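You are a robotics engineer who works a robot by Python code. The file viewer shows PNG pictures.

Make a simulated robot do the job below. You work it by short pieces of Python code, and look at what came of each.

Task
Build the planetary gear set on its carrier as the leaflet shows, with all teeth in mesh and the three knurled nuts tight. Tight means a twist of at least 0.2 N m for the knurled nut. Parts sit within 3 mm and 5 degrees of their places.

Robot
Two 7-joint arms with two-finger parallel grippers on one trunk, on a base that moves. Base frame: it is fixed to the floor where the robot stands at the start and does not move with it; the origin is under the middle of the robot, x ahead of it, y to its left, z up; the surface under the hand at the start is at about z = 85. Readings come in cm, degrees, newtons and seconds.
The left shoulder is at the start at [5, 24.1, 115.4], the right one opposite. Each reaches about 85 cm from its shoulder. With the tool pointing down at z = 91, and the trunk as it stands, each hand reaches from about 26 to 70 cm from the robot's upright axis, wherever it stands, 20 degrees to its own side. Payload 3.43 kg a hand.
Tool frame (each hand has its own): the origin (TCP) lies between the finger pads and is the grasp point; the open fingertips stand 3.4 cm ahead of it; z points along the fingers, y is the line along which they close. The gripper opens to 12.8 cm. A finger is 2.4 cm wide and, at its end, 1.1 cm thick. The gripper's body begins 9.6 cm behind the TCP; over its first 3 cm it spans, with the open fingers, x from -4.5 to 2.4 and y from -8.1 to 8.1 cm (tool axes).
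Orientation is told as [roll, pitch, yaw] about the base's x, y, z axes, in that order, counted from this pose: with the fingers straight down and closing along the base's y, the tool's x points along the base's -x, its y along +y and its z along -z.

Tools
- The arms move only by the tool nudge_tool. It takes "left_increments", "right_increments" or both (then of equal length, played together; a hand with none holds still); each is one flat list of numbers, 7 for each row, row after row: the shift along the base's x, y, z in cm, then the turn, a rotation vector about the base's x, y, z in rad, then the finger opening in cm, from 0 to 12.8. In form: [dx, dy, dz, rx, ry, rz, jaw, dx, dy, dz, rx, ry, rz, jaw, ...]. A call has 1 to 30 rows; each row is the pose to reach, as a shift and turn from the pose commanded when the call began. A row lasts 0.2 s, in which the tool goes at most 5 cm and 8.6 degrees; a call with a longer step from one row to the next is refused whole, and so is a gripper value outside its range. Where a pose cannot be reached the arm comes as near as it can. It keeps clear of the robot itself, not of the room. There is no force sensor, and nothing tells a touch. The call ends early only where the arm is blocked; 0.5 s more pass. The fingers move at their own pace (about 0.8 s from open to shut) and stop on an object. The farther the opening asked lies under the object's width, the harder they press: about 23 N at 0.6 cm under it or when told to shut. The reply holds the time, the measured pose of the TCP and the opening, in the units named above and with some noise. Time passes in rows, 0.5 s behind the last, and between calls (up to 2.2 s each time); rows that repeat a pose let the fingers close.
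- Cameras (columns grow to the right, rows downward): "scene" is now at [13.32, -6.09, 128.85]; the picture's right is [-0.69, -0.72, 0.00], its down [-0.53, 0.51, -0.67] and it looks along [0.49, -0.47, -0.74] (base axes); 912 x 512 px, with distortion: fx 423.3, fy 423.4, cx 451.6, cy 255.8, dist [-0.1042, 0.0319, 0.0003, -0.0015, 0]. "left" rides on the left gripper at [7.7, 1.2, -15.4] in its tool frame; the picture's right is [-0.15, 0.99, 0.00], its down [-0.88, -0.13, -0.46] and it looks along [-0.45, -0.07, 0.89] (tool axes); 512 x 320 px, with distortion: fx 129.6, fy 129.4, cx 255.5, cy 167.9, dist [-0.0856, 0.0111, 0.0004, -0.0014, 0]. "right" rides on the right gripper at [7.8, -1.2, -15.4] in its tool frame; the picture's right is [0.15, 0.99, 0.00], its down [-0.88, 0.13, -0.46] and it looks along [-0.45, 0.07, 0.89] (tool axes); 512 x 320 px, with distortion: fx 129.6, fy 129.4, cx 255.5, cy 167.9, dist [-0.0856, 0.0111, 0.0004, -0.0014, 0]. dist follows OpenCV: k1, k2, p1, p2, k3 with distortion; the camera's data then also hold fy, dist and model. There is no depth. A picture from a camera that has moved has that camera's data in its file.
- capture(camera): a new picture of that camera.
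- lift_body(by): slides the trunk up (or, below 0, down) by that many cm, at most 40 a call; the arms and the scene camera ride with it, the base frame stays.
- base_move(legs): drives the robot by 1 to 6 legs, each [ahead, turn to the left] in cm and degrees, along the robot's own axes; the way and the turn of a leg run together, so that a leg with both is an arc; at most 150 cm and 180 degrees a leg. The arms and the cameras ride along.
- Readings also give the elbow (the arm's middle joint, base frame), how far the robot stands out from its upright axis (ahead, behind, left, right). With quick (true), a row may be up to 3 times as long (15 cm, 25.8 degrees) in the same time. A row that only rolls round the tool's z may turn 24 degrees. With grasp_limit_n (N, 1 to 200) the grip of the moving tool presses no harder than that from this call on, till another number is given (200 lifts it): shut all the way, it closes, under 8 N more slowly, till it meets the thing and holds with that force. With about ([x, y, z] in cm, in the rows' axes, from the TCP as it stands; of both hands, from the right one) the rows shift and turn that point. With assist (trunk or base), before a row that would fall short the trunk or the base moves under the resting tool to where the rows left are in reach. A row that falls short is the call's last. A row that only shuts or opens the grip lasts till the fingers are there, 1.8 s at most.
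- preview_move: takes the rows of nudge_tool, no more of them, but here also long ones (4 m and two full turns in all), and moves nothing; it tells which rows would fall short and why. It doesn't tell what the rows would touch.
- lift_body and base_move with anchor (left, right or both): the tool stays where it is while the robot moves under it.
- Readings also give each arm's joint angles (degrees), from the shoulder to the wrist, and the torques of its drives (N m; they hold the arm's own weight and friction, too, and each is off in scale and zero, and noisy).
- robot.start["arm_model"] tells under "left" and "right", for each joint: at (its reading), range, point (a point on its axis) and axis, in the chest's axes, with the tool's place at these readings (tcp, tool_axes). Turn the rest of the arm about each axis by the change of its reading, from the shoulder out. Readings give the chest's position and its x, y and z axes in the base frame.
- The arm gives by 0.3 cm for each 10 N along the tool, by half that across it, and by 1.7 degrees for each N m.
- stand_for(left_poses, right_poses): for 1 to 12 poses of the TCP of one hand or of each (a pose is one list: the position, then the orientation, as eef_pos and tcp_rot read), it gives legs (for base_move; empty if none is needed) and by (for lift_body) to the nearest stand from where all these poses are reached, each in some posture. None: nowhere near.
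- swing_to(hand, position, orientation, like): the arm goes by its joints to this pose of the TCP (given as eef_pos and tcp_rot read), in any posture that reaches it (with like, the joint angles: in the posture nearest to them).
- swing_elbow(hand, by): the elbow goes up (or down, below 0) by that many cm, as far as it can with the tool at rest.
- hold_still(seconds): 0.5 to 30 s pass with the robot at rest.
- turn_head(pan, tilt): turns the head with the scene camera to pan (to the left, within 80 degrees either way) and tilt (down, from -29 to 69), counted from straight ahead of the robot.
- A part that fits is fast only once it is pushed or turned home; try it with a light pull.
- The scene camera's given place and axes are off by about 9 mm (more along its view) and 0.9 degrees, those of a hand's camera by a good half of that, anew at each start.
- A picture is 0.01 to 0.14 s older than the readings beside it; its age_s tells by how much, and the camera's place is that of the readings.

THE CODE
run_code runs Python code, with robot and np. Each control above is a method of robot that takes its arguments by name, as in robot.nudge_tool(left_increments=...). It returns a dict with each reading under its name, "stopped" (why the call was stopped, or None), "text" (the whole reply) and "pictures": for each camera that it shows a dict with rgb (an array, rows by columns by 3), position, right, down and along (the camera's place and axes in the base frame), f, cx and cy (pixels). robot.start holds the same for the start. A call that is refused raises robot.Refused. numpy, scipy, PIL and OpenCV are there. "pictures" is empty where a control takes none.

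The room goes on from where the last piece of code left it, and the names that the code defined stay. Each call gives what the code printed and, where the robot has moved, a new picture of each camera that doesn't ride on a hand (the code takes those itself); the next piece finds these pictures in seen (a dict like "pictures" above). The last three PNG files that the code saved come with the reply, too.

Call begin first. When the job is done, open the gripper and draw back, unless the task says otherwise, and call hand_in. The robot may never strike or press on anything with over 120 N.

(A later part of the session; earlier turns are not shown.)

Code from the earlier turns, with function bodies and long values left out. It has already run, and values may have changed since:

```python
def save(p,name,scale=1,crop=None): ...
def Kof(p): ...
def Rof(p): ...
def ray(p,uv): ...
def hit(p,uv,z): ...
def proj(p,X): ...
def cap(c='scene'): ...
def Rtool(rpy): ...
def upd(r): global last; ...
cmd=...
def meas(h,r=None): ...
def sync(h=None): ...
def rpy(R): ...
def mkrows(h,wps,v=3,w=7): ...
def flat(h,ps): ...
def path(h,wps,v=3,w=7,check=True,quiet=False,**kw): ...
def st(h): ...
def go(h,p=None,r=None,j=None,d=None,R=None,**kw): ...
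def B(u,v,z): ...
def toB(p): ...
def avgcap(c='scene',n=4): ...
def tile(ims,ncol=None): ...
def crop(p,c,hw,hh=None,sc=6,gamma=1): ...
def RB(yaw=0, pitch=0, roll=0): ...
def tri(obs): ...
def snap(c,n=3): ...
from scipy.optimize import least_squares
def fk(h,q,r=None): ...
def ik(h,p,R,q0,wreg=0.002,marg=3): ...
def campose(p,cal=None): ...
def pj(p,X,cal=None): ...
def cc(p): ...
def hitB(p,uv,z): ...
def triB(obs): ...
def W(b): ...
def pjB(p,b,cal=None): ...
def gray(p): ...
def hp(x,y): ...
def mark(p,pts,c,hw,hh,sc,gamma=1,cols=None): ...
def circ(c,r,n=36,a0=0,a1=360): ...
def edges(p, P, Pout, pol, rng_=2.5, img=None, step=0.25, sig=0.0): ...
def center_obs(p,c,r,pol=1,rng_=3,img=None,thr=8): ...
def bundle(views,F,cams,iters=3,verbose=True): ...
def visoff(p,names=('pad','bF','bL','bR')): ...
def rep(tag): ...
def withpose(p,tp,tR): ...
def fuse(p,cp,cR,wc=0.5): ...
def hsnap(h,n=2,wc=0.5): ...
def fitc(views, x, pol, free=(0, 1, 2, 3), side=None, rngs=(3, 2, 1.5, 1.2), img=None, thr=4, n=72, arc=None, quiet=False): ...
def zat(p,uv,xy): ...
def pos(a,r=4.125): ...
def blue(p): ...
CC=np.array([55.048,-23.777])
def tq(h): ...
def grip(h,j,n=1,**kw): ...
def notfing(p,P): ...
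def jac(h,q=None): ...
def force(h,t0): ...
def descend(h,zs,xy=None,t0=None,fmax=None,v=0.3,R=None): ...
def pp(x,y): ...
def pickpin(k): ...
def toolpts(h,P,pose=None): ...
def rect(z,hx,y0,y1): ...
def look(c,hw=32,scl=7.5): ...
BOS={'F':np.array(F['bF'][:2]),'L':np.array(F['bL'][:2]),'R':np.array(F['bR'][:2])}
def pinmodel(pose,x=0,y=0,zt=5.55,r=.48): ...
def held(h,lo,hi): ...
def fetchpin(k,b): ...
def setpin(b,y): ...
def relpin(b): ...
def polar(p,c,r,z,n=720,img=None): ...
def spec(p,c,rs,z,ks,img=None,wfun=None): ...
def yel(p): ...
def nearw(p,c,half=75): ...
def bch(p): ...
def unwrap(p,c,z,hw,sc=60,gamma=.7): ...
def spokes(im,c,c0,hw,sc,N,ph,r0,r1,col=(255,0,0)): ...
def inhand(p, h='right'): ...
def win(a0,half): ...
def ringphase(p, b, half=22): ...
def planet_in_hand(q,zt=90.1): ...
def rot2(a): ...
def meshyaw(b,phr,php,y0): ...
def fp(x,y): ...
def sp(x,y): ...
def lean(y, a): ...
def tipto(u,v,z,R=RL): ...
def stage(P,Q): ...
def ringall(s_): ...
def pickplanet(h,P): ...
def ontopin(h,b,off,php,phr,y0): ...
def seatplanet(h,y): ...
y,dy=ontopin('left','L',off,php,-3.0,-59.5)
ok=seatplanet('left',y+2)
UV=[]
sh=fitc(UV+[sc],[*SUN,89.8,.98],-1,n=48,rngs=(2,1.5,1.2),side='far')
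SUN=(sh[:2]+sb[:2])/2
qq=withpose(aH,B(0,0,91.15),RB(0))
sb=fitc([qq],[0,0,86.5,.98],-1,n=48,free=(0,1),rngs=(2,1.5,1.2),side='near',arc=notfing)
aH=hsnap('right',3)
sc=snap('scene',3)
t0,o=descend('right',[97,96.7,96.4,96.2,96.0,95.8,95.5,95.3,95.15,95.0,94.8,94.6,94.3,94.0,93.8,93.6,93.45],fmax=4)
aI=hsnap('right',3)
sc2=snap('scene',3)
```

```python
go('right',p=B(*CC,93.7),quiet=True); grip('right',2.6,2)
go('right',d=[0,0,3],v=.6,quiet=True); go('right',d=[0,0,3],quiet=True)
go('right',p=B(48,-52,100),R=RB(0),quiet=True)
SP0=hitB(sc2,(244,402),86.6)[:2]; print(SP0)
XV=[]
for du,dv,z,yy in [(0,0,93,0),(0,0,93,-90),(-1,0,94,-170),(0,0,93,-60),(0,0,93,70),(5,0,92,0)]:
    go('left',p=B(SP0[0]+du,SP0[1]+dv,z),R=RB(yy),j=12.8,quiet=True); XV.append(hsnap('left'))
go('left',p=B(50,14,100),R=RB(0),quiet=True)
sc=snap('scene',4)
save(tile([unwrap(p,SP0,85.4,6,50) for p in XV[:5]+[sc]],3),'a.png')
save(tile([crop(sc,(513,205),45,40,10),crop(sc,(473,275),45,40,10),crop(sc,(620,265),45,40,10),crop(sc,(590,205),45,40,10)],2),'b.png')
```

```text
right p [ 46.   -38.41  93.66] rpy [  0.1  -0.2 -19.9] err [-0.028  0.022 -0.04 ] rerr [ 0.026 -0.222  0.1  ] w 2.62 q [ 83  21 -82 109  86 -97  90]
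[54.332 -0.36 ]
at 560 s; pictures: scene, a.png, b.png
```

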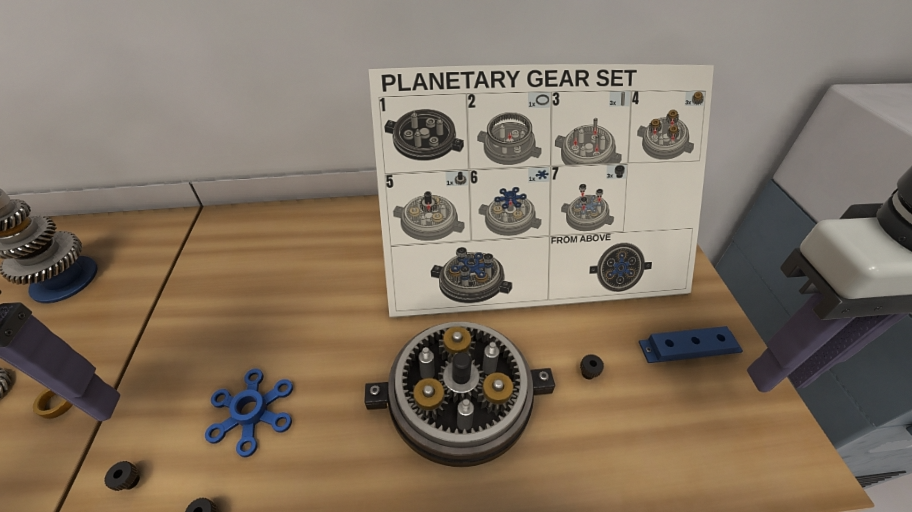

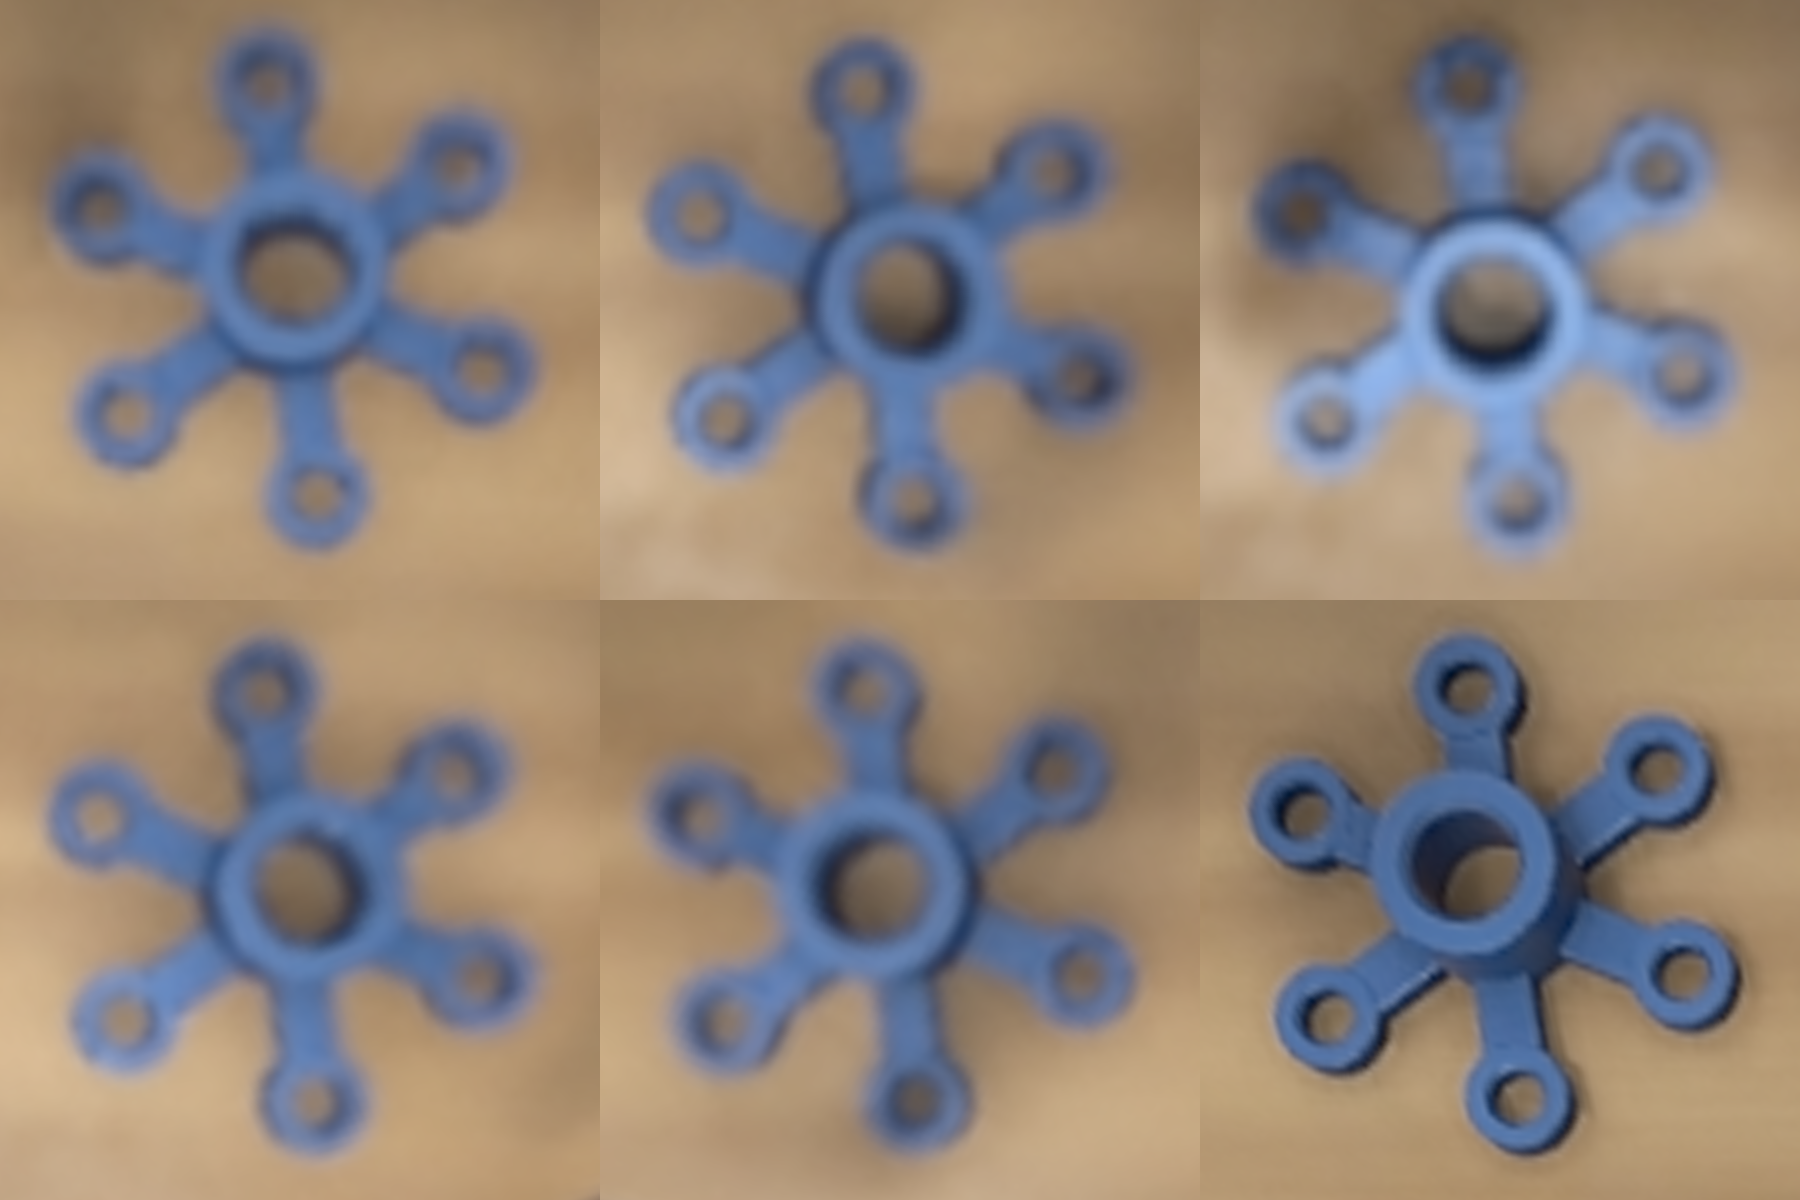

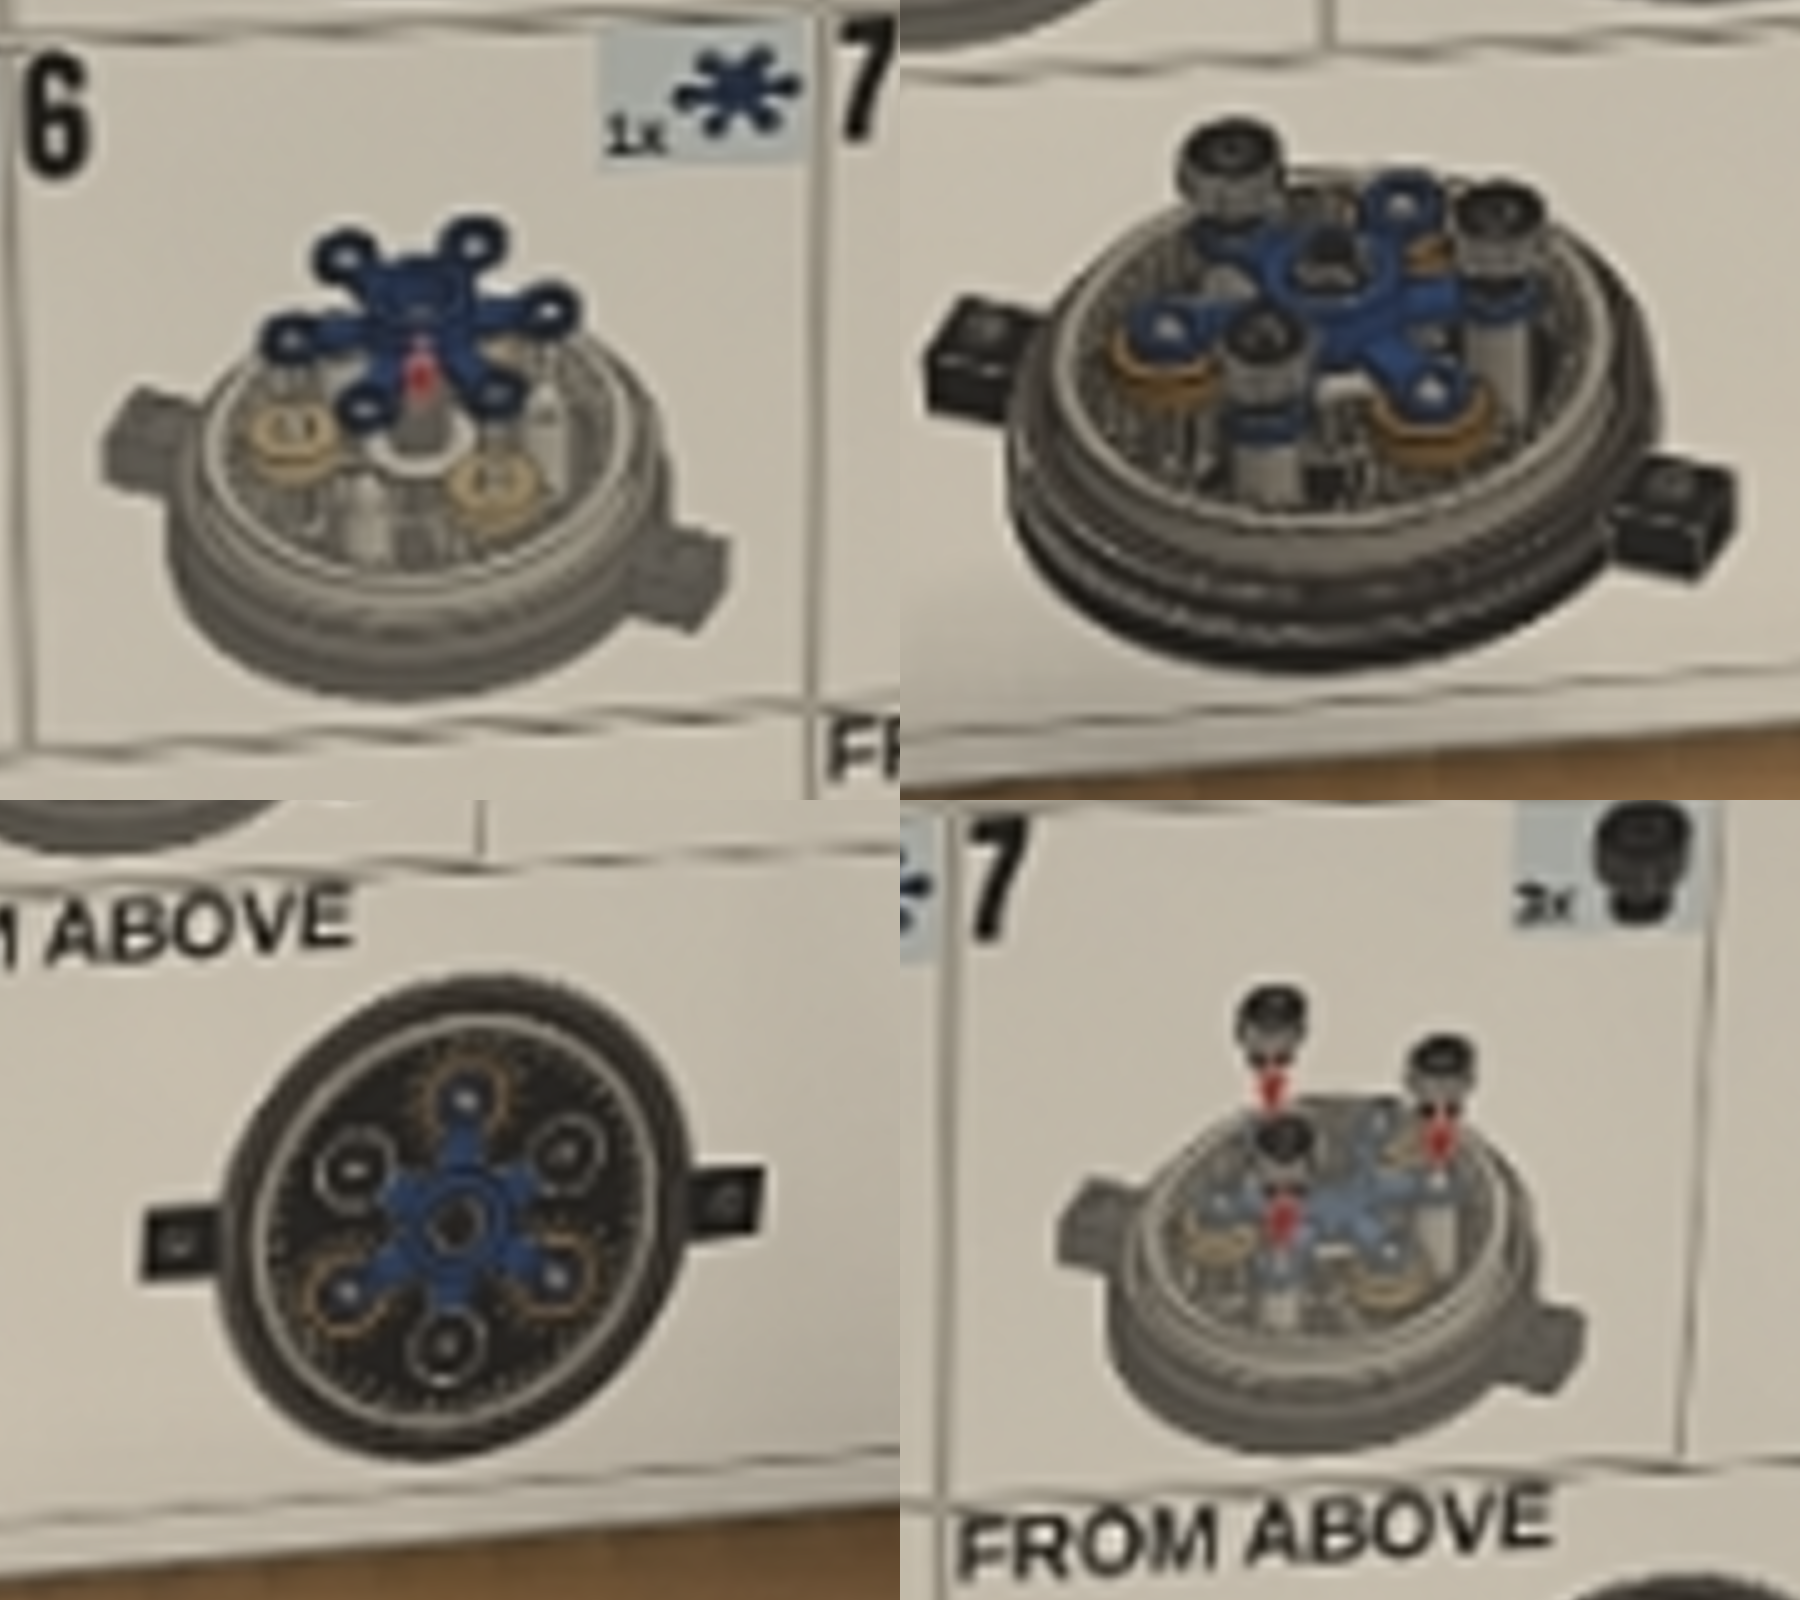

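```python
def bl2(p):
    if '_b2' not in p:
        f=p['f32']; p['_b2']=100*(f[...,2]-f[...,0])/(f.mean(2)+10)
    return p['_b2']
def fitspider(views,c,a0,z,quiet=False,img=None):
    E=[]
    for k in range(6):
        a=np.radians(a0+60*k); e=np.array(c)+4.125*np.array([np.cos(a),np.sin(a)])
        arc=lambda p,P:((P[:,:2]-e)@np.array([np.cos(a),np.sin(a)])>-.55)&notfing(p,P)
        try: x=fitc(views,[*e,z,1.03],1,img=img or blue,free=(0,1,3),n=36,rngs=(2,1.5,1.2),arc=arc,quiet=True); E.append((k,x))
        except Exception as ex: pass
    def f(y): return np.concatenate([y[:2]+y[3]*np.array([np.cos(np.radians(y[2]+60*k)),np.sin(np.radians(y[2]+60*k))])-x[:2] for k,x in E])
    s_=least_squares(f,[*c,a0,4.125],loss='soft_l1',f_scale=.03)
    if not quiet: print('spider',s_.x,'res',np.abs(s_.fun).max().round(3),[round(x[3],2) for k,x in E])
    return s_.x
sp=fitspider(XV,SP0+[.15,.15],6.8,85.25)
for p in XV+[sc]: fitspider([p],sp[:2],sp[2],85.25)
for k in range(6):
    a=np.radians(sp[2]+60*k); fitc([sc],[*(sp[:2]+4.125*np.array([np.cos(a),np.sin(a)])),85.45,.58],-1,free=(0,1,3),n=24,rngs=(1.5,1.2),side='near',img=blue)
hb=fitc(XV+[sc],[*sp[:2],86.5,1.8],1,side='near',rngs=(2,1.5,1.2))
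hb2=fitc(XV+[sc],[*sp[:2],86.5,1.15],-1,side='far',rngs=(2,1.5,1.2))
save(mark(sc,[circ(hb[:3],hb[3],48),circ(hb2[:3],hb2[3],48),circ([*sp[:2],85.45],hb[3],48)],pjB(sc,hb[:3])[0],55,55,9,.7,[(255,0,0),(0,255,0),(255,255,0)]),'a.png')
```

```text
spider [54.425 -0.193  6.872  4.146] res 0.017 [np.float64(1.08), np.float64(1.07), np.float64(1.07), np.float64(1.07), np.float64(1.07), np.float64(1.08)]
spider [54.616 -0.213  6.925  4.168] res 0.034 [np.float64(1.1), np.float64(1.12), np.float64(1.08), np.float64(1.07), np.float64(1.11), np.float64(1.09)]
spider [54.408 -0.226  6.904  4.148] res 0.031 [np.float64(1.09), np.float64(1.07), np.float64(1.08), np.float64(1.09), np.float64(1.08), np.float64(1.09)]
spider [54.373 -0.215  6.957  4.16 ] res 0.024 [np.float64(1.08), np.float64(1.09), np.float64(1.1), np.float64(1.08), np.float64(1.09), np.float64(1.09)]
spider [54.423 -0.241  6.752  4.167] res 0.015 [np.float64(1.09), np.float64(1.08), np.float64(1.06), np.float64(1.09), np.float64(1.09), np.float64(1.08)]
spider [54.444 -0.109  7.181  4.157] res 0.026 [np.float64(1.1), np.float64(1.09), np.float64(1.1), np.float64(1.08), np.float64(1.06), np.float64(1.09)]
spider [54.449 -0.151  6.929  4.169] res 0.018 [np.float64(1.07), np.float64(1.06), np.float64(1.06), np.float64(1.06), np.float64(1.06), np.float64(1.07)]
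spider [54.542 -0.134  6.954  4.166] res 0.12 [np.float64(1.05), np.float64(1.04), np.float64(1.14), np.float64(1.05), np.float64(1.05), np.float64(1.13)]
circle [58.556  0.281 85.45   0.52 ] n 13 mad 0.04
circle [56.061  3.572 85.45   0.514] n 13 mad 0.032
circle [51.976  3.065 85.45   0.523] n 12 mad 0.033
circle [50.365 -0.733 85.45   0.522] n 13 mad 0.032
circle [52.849 -4.019 85.45   0.522] n 13 mad 0.019
circle [56.945 -3.509 85.45   0.522] n 12 mad 0.025
circle [54.459 -0.173 86.522  1.718] n 252 mad 0.206
circle [54.422 -0.18  86.395  1.196] n 266 mad 0.157
at 560 s; pictures: a.png
```

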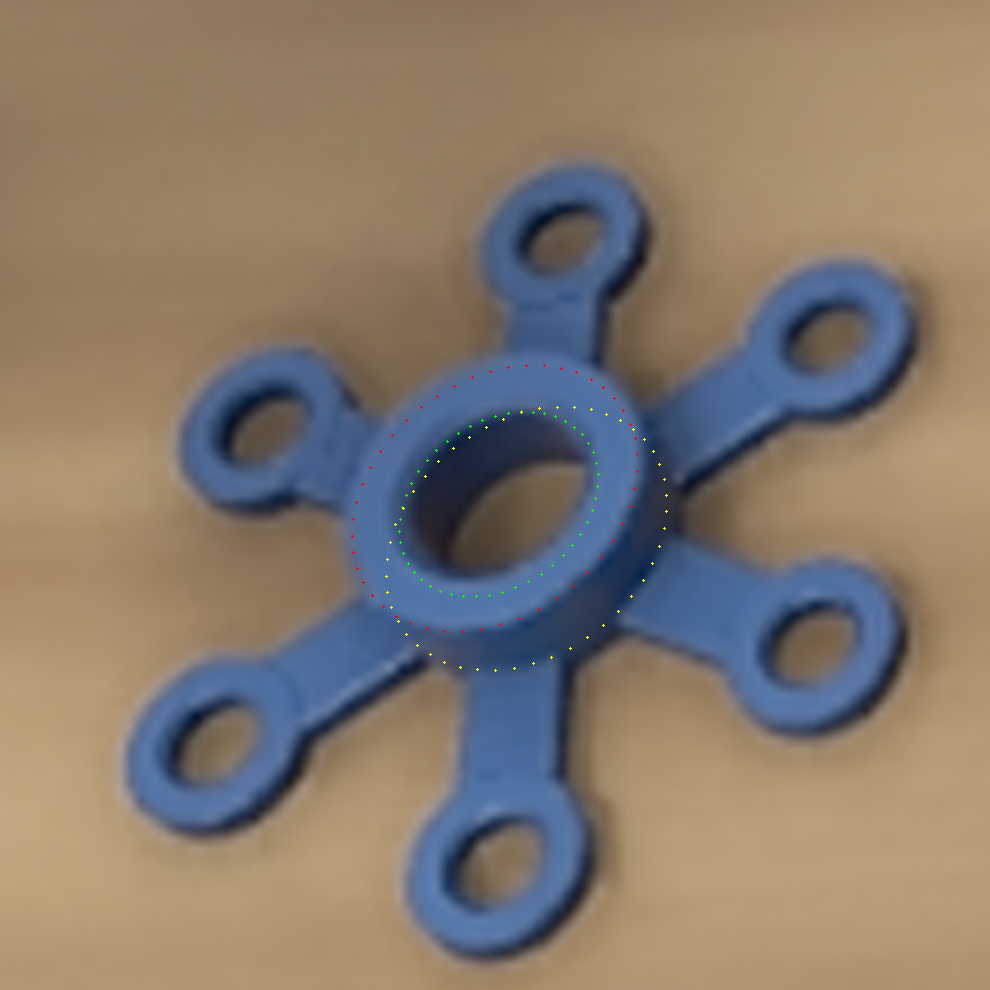

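```python
SP=np.array([54.43,-0.19])
go('left',p=B(*SP,93),R=RB(6.9),j=5,quiet=True)
go('left',p=B(*SP,90.2),v=1,quiet=True)
t0,o=descend('left',[89.8,89.4,89.15,89.0],fmax=3)
grip('left',0,3); held('left',3.2,3.8); print(force('left',t0))
for z in [89.3,89.8,90.4,91]:
    go('left',p=B(*SP,z),v=.3,quiet=True); held('left',3.2,3.8)
aH=hsnap('left',3); qq=withpose(aH,B(0,0,89.0),RB(0))
def eyes(q,c,a0,z,ks):
    out=[]
    for k in ks:
        a=np.radians(a0+60*k); e=np.array(c)+4.125*np.array([np.cos(a),np.sin(a)])
        x=fitc([q],[*e,z,1.07],1,img=blue,free=(0,1,3),n=36,rngs=(2,1.5,1.2),arc=lambda p,P:((P[:,:2]-e)@np.array([np.cos(a),np.sin(a)])>-.55),quiet=True); out.append(x[:2]-e)
    return np.array(out)
print(eyes(qq,[0,0],0,85.25,[2,3,4]))
save(mark(qq,[circ([*(4.125*np.array([np.cos(np.radians(60*k)),np.sin(np.radians(60*k))])),85.25],1.07,16) for k in range(6)],(256,150),55,50,9,.7),'a.png')
```

```text
z 89.80 err [0.07 0.04 0.11] F [0. 0. 0. 0.] w 5.0
z 89.40 err [-0.04 -0.07  0.05] F [ 0.08  0.01  0.19 -0.06] w 5.0
z 89.15 err [ 0.03 -0.02  0.03] F [ 0.1   0.22  0.06 -0.01] w 5.0
z 89.00 err [-0.06 -0.09 -0.05] F [ 0.27  0.17  0.62 -0.05] w 5.01
left p [ 52.05 -15.7   88.95] rpy [ 0.   0.1 -9.7] err [-0.085 -0.059 -0.05 ] rerr [ 0.017  0.099 -0.1  ] w 3.51 q [ 74  52 -82 122  79 -92  77]
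[ 0.237 -0.028 -0.959 -0.024]
[[ 0.147  0.016]
 [ 0.111 -0.007]
 [ 0.161  0.017]]
at 569 s; pictures: scene, a.png
```

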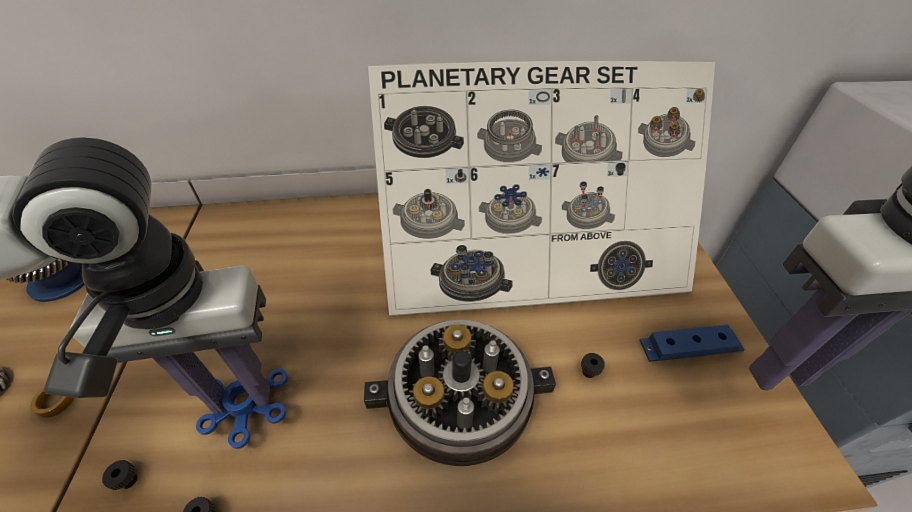

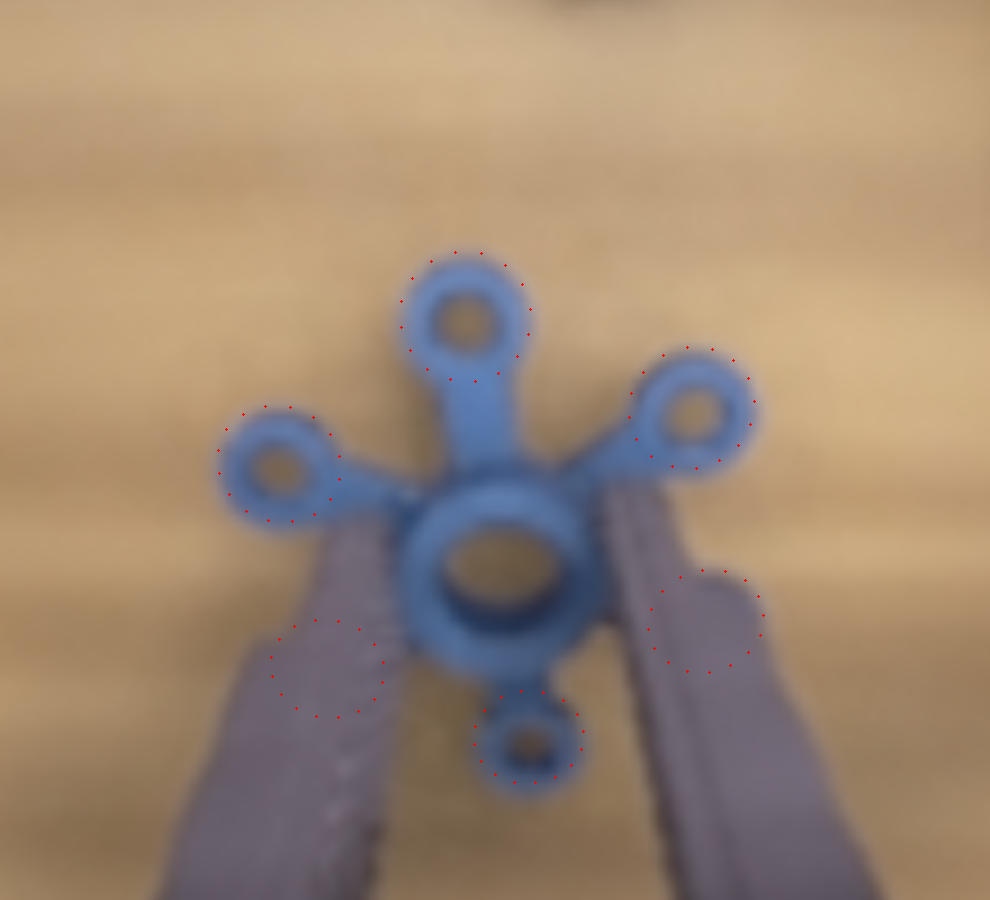

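```python
go('left',p=B(*SP,98.3),v=.5,quiet=True); held('left',3.2,3.8)
xy=CC-np.array([.09,0])
go('left',p=B(*xy,98.3),R=RB(0.55),v=1.2,quiet=True); held('left',3.2,3.8)
t0,o=descend('left',[97.5,97.0,96.7,96.5,96.3,96.1,95.9,95.75],fmax=3)
aH=hsnap('left',3); sc=snap('scene',4)
z=o[-1][0]-4
def hexpts(z,r,ks=range(6),n=16): return [circ([*pos(60*k),z],r,n) for k in ks]
save(tile([mark(q,hexpts(z+.42,1.0)+hexpts(90.22,.8,[1,3,5]),pjB(q,[*CC,91])[0],hw,hw,480/hw,.7,[(255,0,0)]*6+[(0,255,0)]*3) for q,hw in ((aH,45),(sc,70))],2),'a.png')
```

```text
z 97.50 err [ 0.04 -0.06  0.02] F [0. 0. 0. 0.] w 3.51
z 97.00 err [-0.04 -0.05  0.01] F [-0.21  0.03  0.43  0.02] w 3.51
z 96.70 err [-0.09 -0.06  0.03] F [-0.06 -0.05 -0.42 -0.01] w 3.51
z 96.50 err [-0.02 -0.12 -0.05] F [ 0.02  0.07 -0.2  -0.01] w 3.51
z 96.30 err [ 0.03 -0.07 -0.07] F [-0.01 -0.08 -0.07 -0.  ] w 3.51
z 96.10 err [ 0.04  0.02 -0.05] F [-0.23 -0.04 -0.32 -0.01] w 3.51
z 95.90 err [ 0.07 -0.02  0.01] F [ 0.   -0.07 -0.21 -0.02] w 3.51
z 95.75 err [-0.    0.01  0.  ] F [-0.19  0.07  0.13  0.01] w 3.51
at 581 s; pictures: scene, a.png
```

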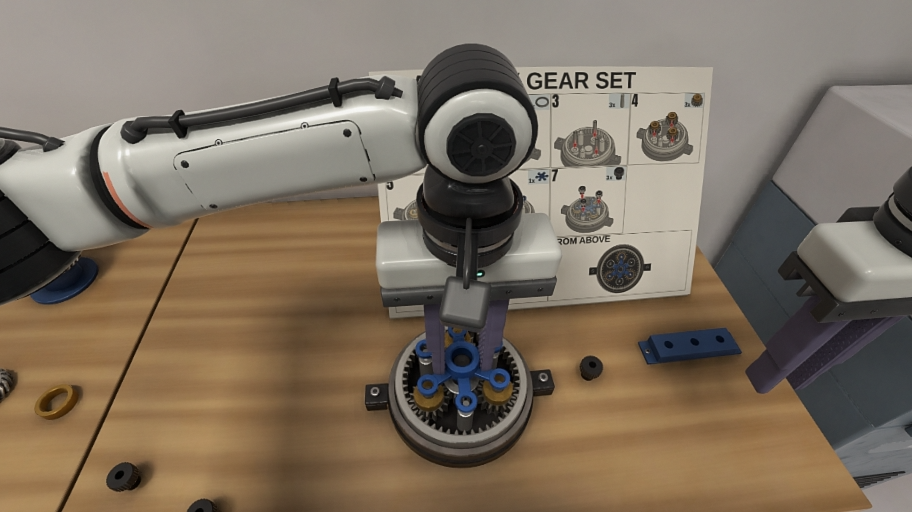

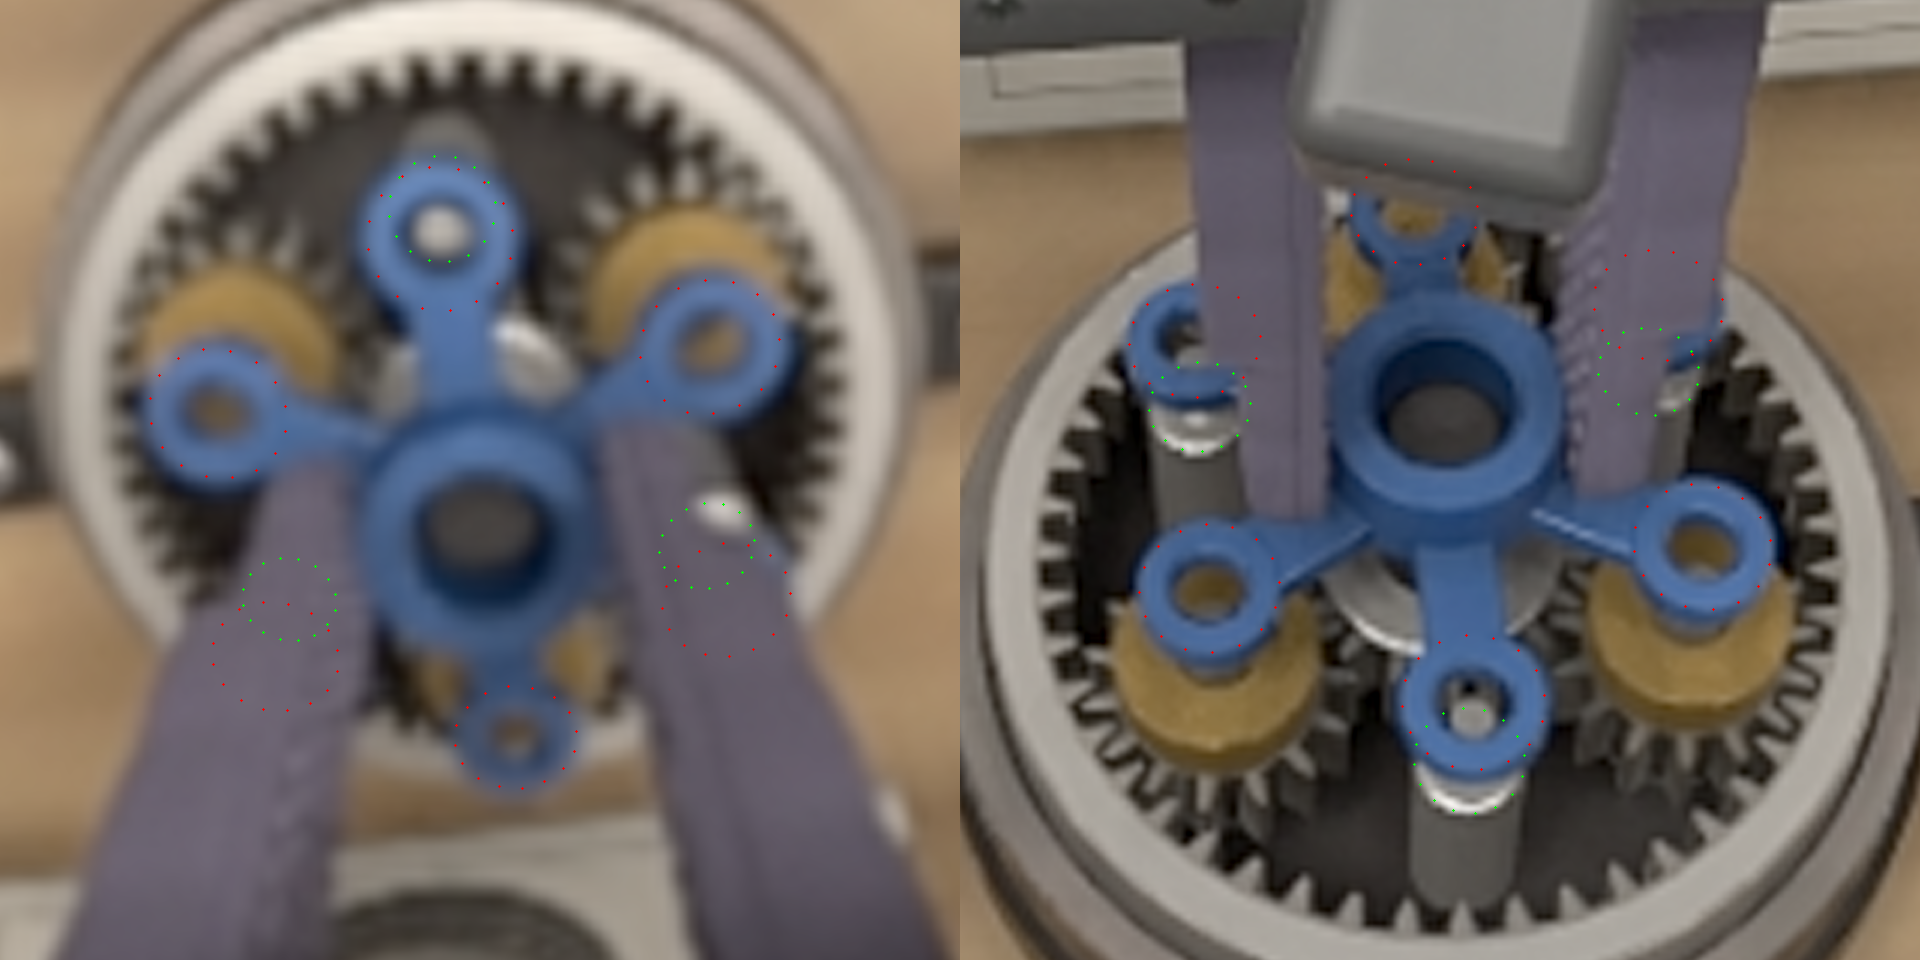

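```python
t0,o=descend('left',[95.6,95.45,95.3,95.1,94.9,94.7,94.55,94.4,94.25,94.1,93.95],fmax=5)
aH=hsnap('left',3); sc=snap('scene',4)
save(tile([mark(q,hexpts(90.64,1.0),pjB(q,[*CC,91])[0],hw,hw,480/hw,.7) for q,hw in ((aH,45),(sc,70))],2),'a.png')
```

```text
z 95.60 err [ 0.11  0.09 -0.06] F [0. 0. 0. 0.] w 3.51
z 95.45 err [-0.04 -0.02  0.04] F [ 0.02  0.06 -0.01  0.  ] w 3.51
z 95.30 err [ 0.03  0.12 -0.02] F [ 0.07 -0.13 -0.4   0.02] w 3.51
z 95.10 err [ 0.03 -0.1   0.04] F [ 0.11  0.08 -0.13  0.03] w 3.51
z 94.90 err [-0.02  0.13  0.02] F [ 0.16  0.07 -0.3   0.02] w 3.51
z 94.70 err [ 0.08 -0.07 -0.03] F [ 0.19 -0.06  0.06  0.02] w 3.51
z 94.55 err [-0.03 -0.13 -0.1 ] F [ 0.14 -0.16 -0.58  0.05] w 3.51
z 94.40 err [-0.02 -0.02  0.04] F [-0.07  0.06  0.98  0.05] w 3.51
z 94.25 err [ 0.04 -0.    0.11] F [ 0.24 -0.15  0.73  0.06] w 3.51
z 94.10 err [0.05 0.   0.24] F [-0.24  0.25  6.59  0.05] w 3.51
at 587 s; pictures: scene, a.png
```

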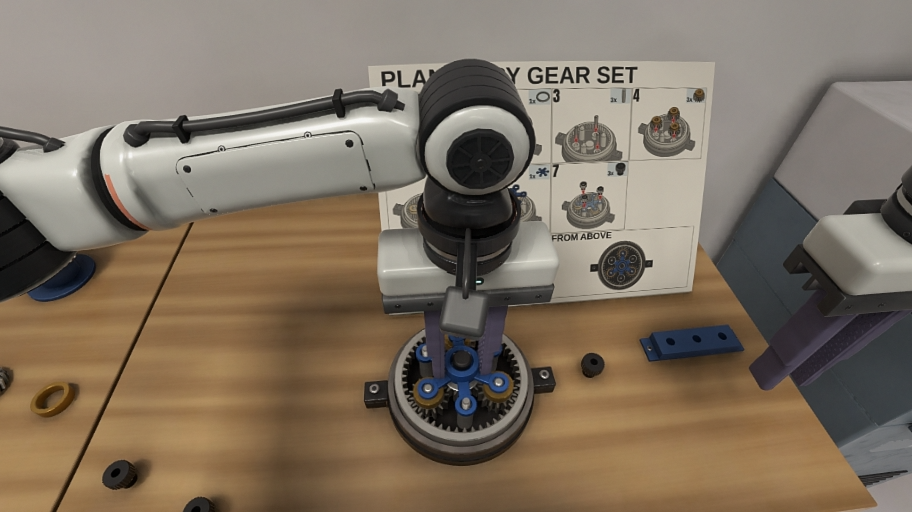

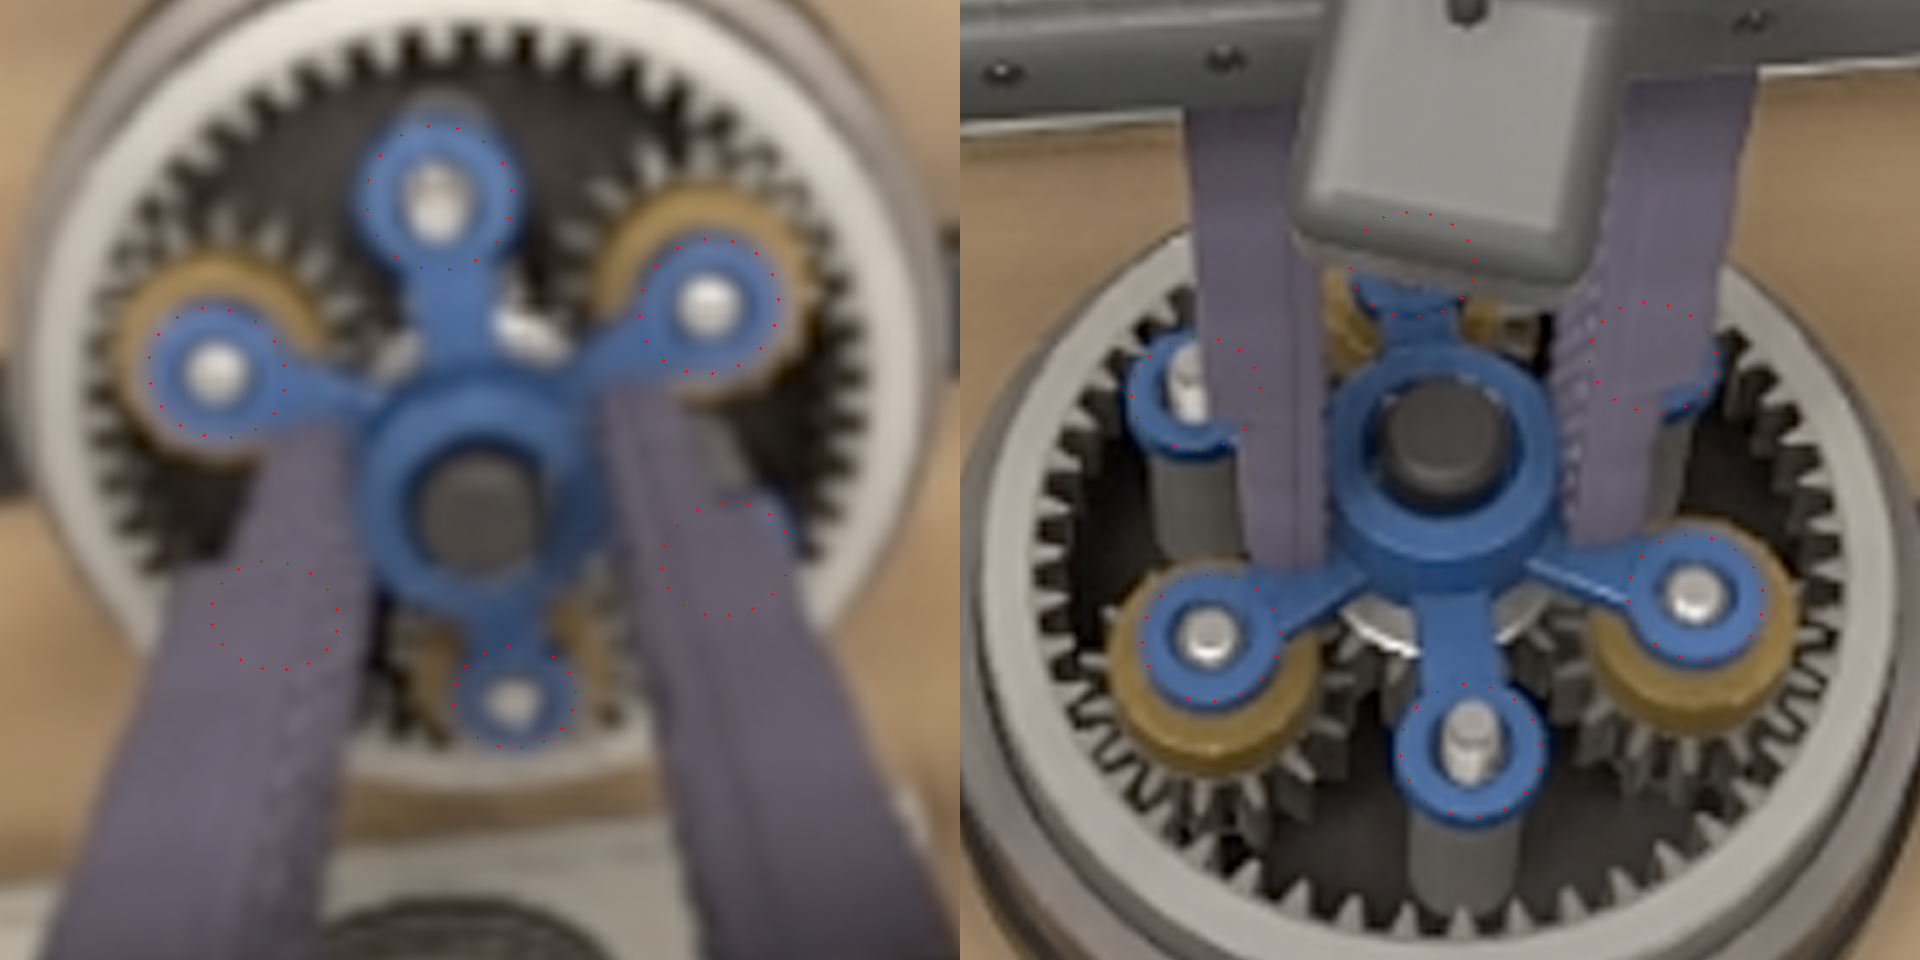

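```python
b=toB(cmd['left']['p']); go('left',p=B(b[0],b[1],94.25),quiet=True); grip('left',4.05,2)
go('left',d=[0,0,3],v=.6,quiet=True); go('left',d=[0,0,2],quiet=True)
N1=hitB(sc,(116,471),87)[:2]; N2=hitB(sc,(195,507),87)[:2]; N3=hitB(sc,(594,361),87)[:2]; print(N1,N2,N3)
NV=[]
go('left',p=B(50,0,99),j=12.8,quiet=True)
for u,v,z,yy in [(49,7,94,0),(47,7,94,-90),(46,7,94,-170),(46,7,94,-60),(47,7,94,60)]:
    go('left',p=B(u,v,z),R=RB(yy),j=12.8,quiet=True); NV.append(hsnap('left'))
go('left',p=B(56,14,100),R=RB(0),quiet=True)
upd(robot.turn_head(pan=0,tilt=50)); sc=snap('scene',4)
save(tile([crop(p,pjB(p,[*N,86.3])[0],hw,hw,160/hw,.6) for N in (N1,N2) for p,hw in [(q,14) for q in NV]+[(sc,24)]],6),'a.png')
save(tile([crop(sc,pjB(sc,[*CC,90])[0],80,80,6,.7),crop(sc,pjB(sc,[*N3,86])[0],24,24,20,.6)]),'b.png')
```

```text
left p [ 45.98 -38.42  94.33] rpy [  0.1  -0.2 -16.1] err [ 0.038 -0.013  0.08 ] rerr [ 0.041 -0.22  -0.15 ] w 4.02 q [ 84   7 -84  98  85 -96  91]
[47.675 10.955] [44.058  1.953] [ 56.403 -39.47 ]
at 610 s; pictures: scene, a.png, b.png
```

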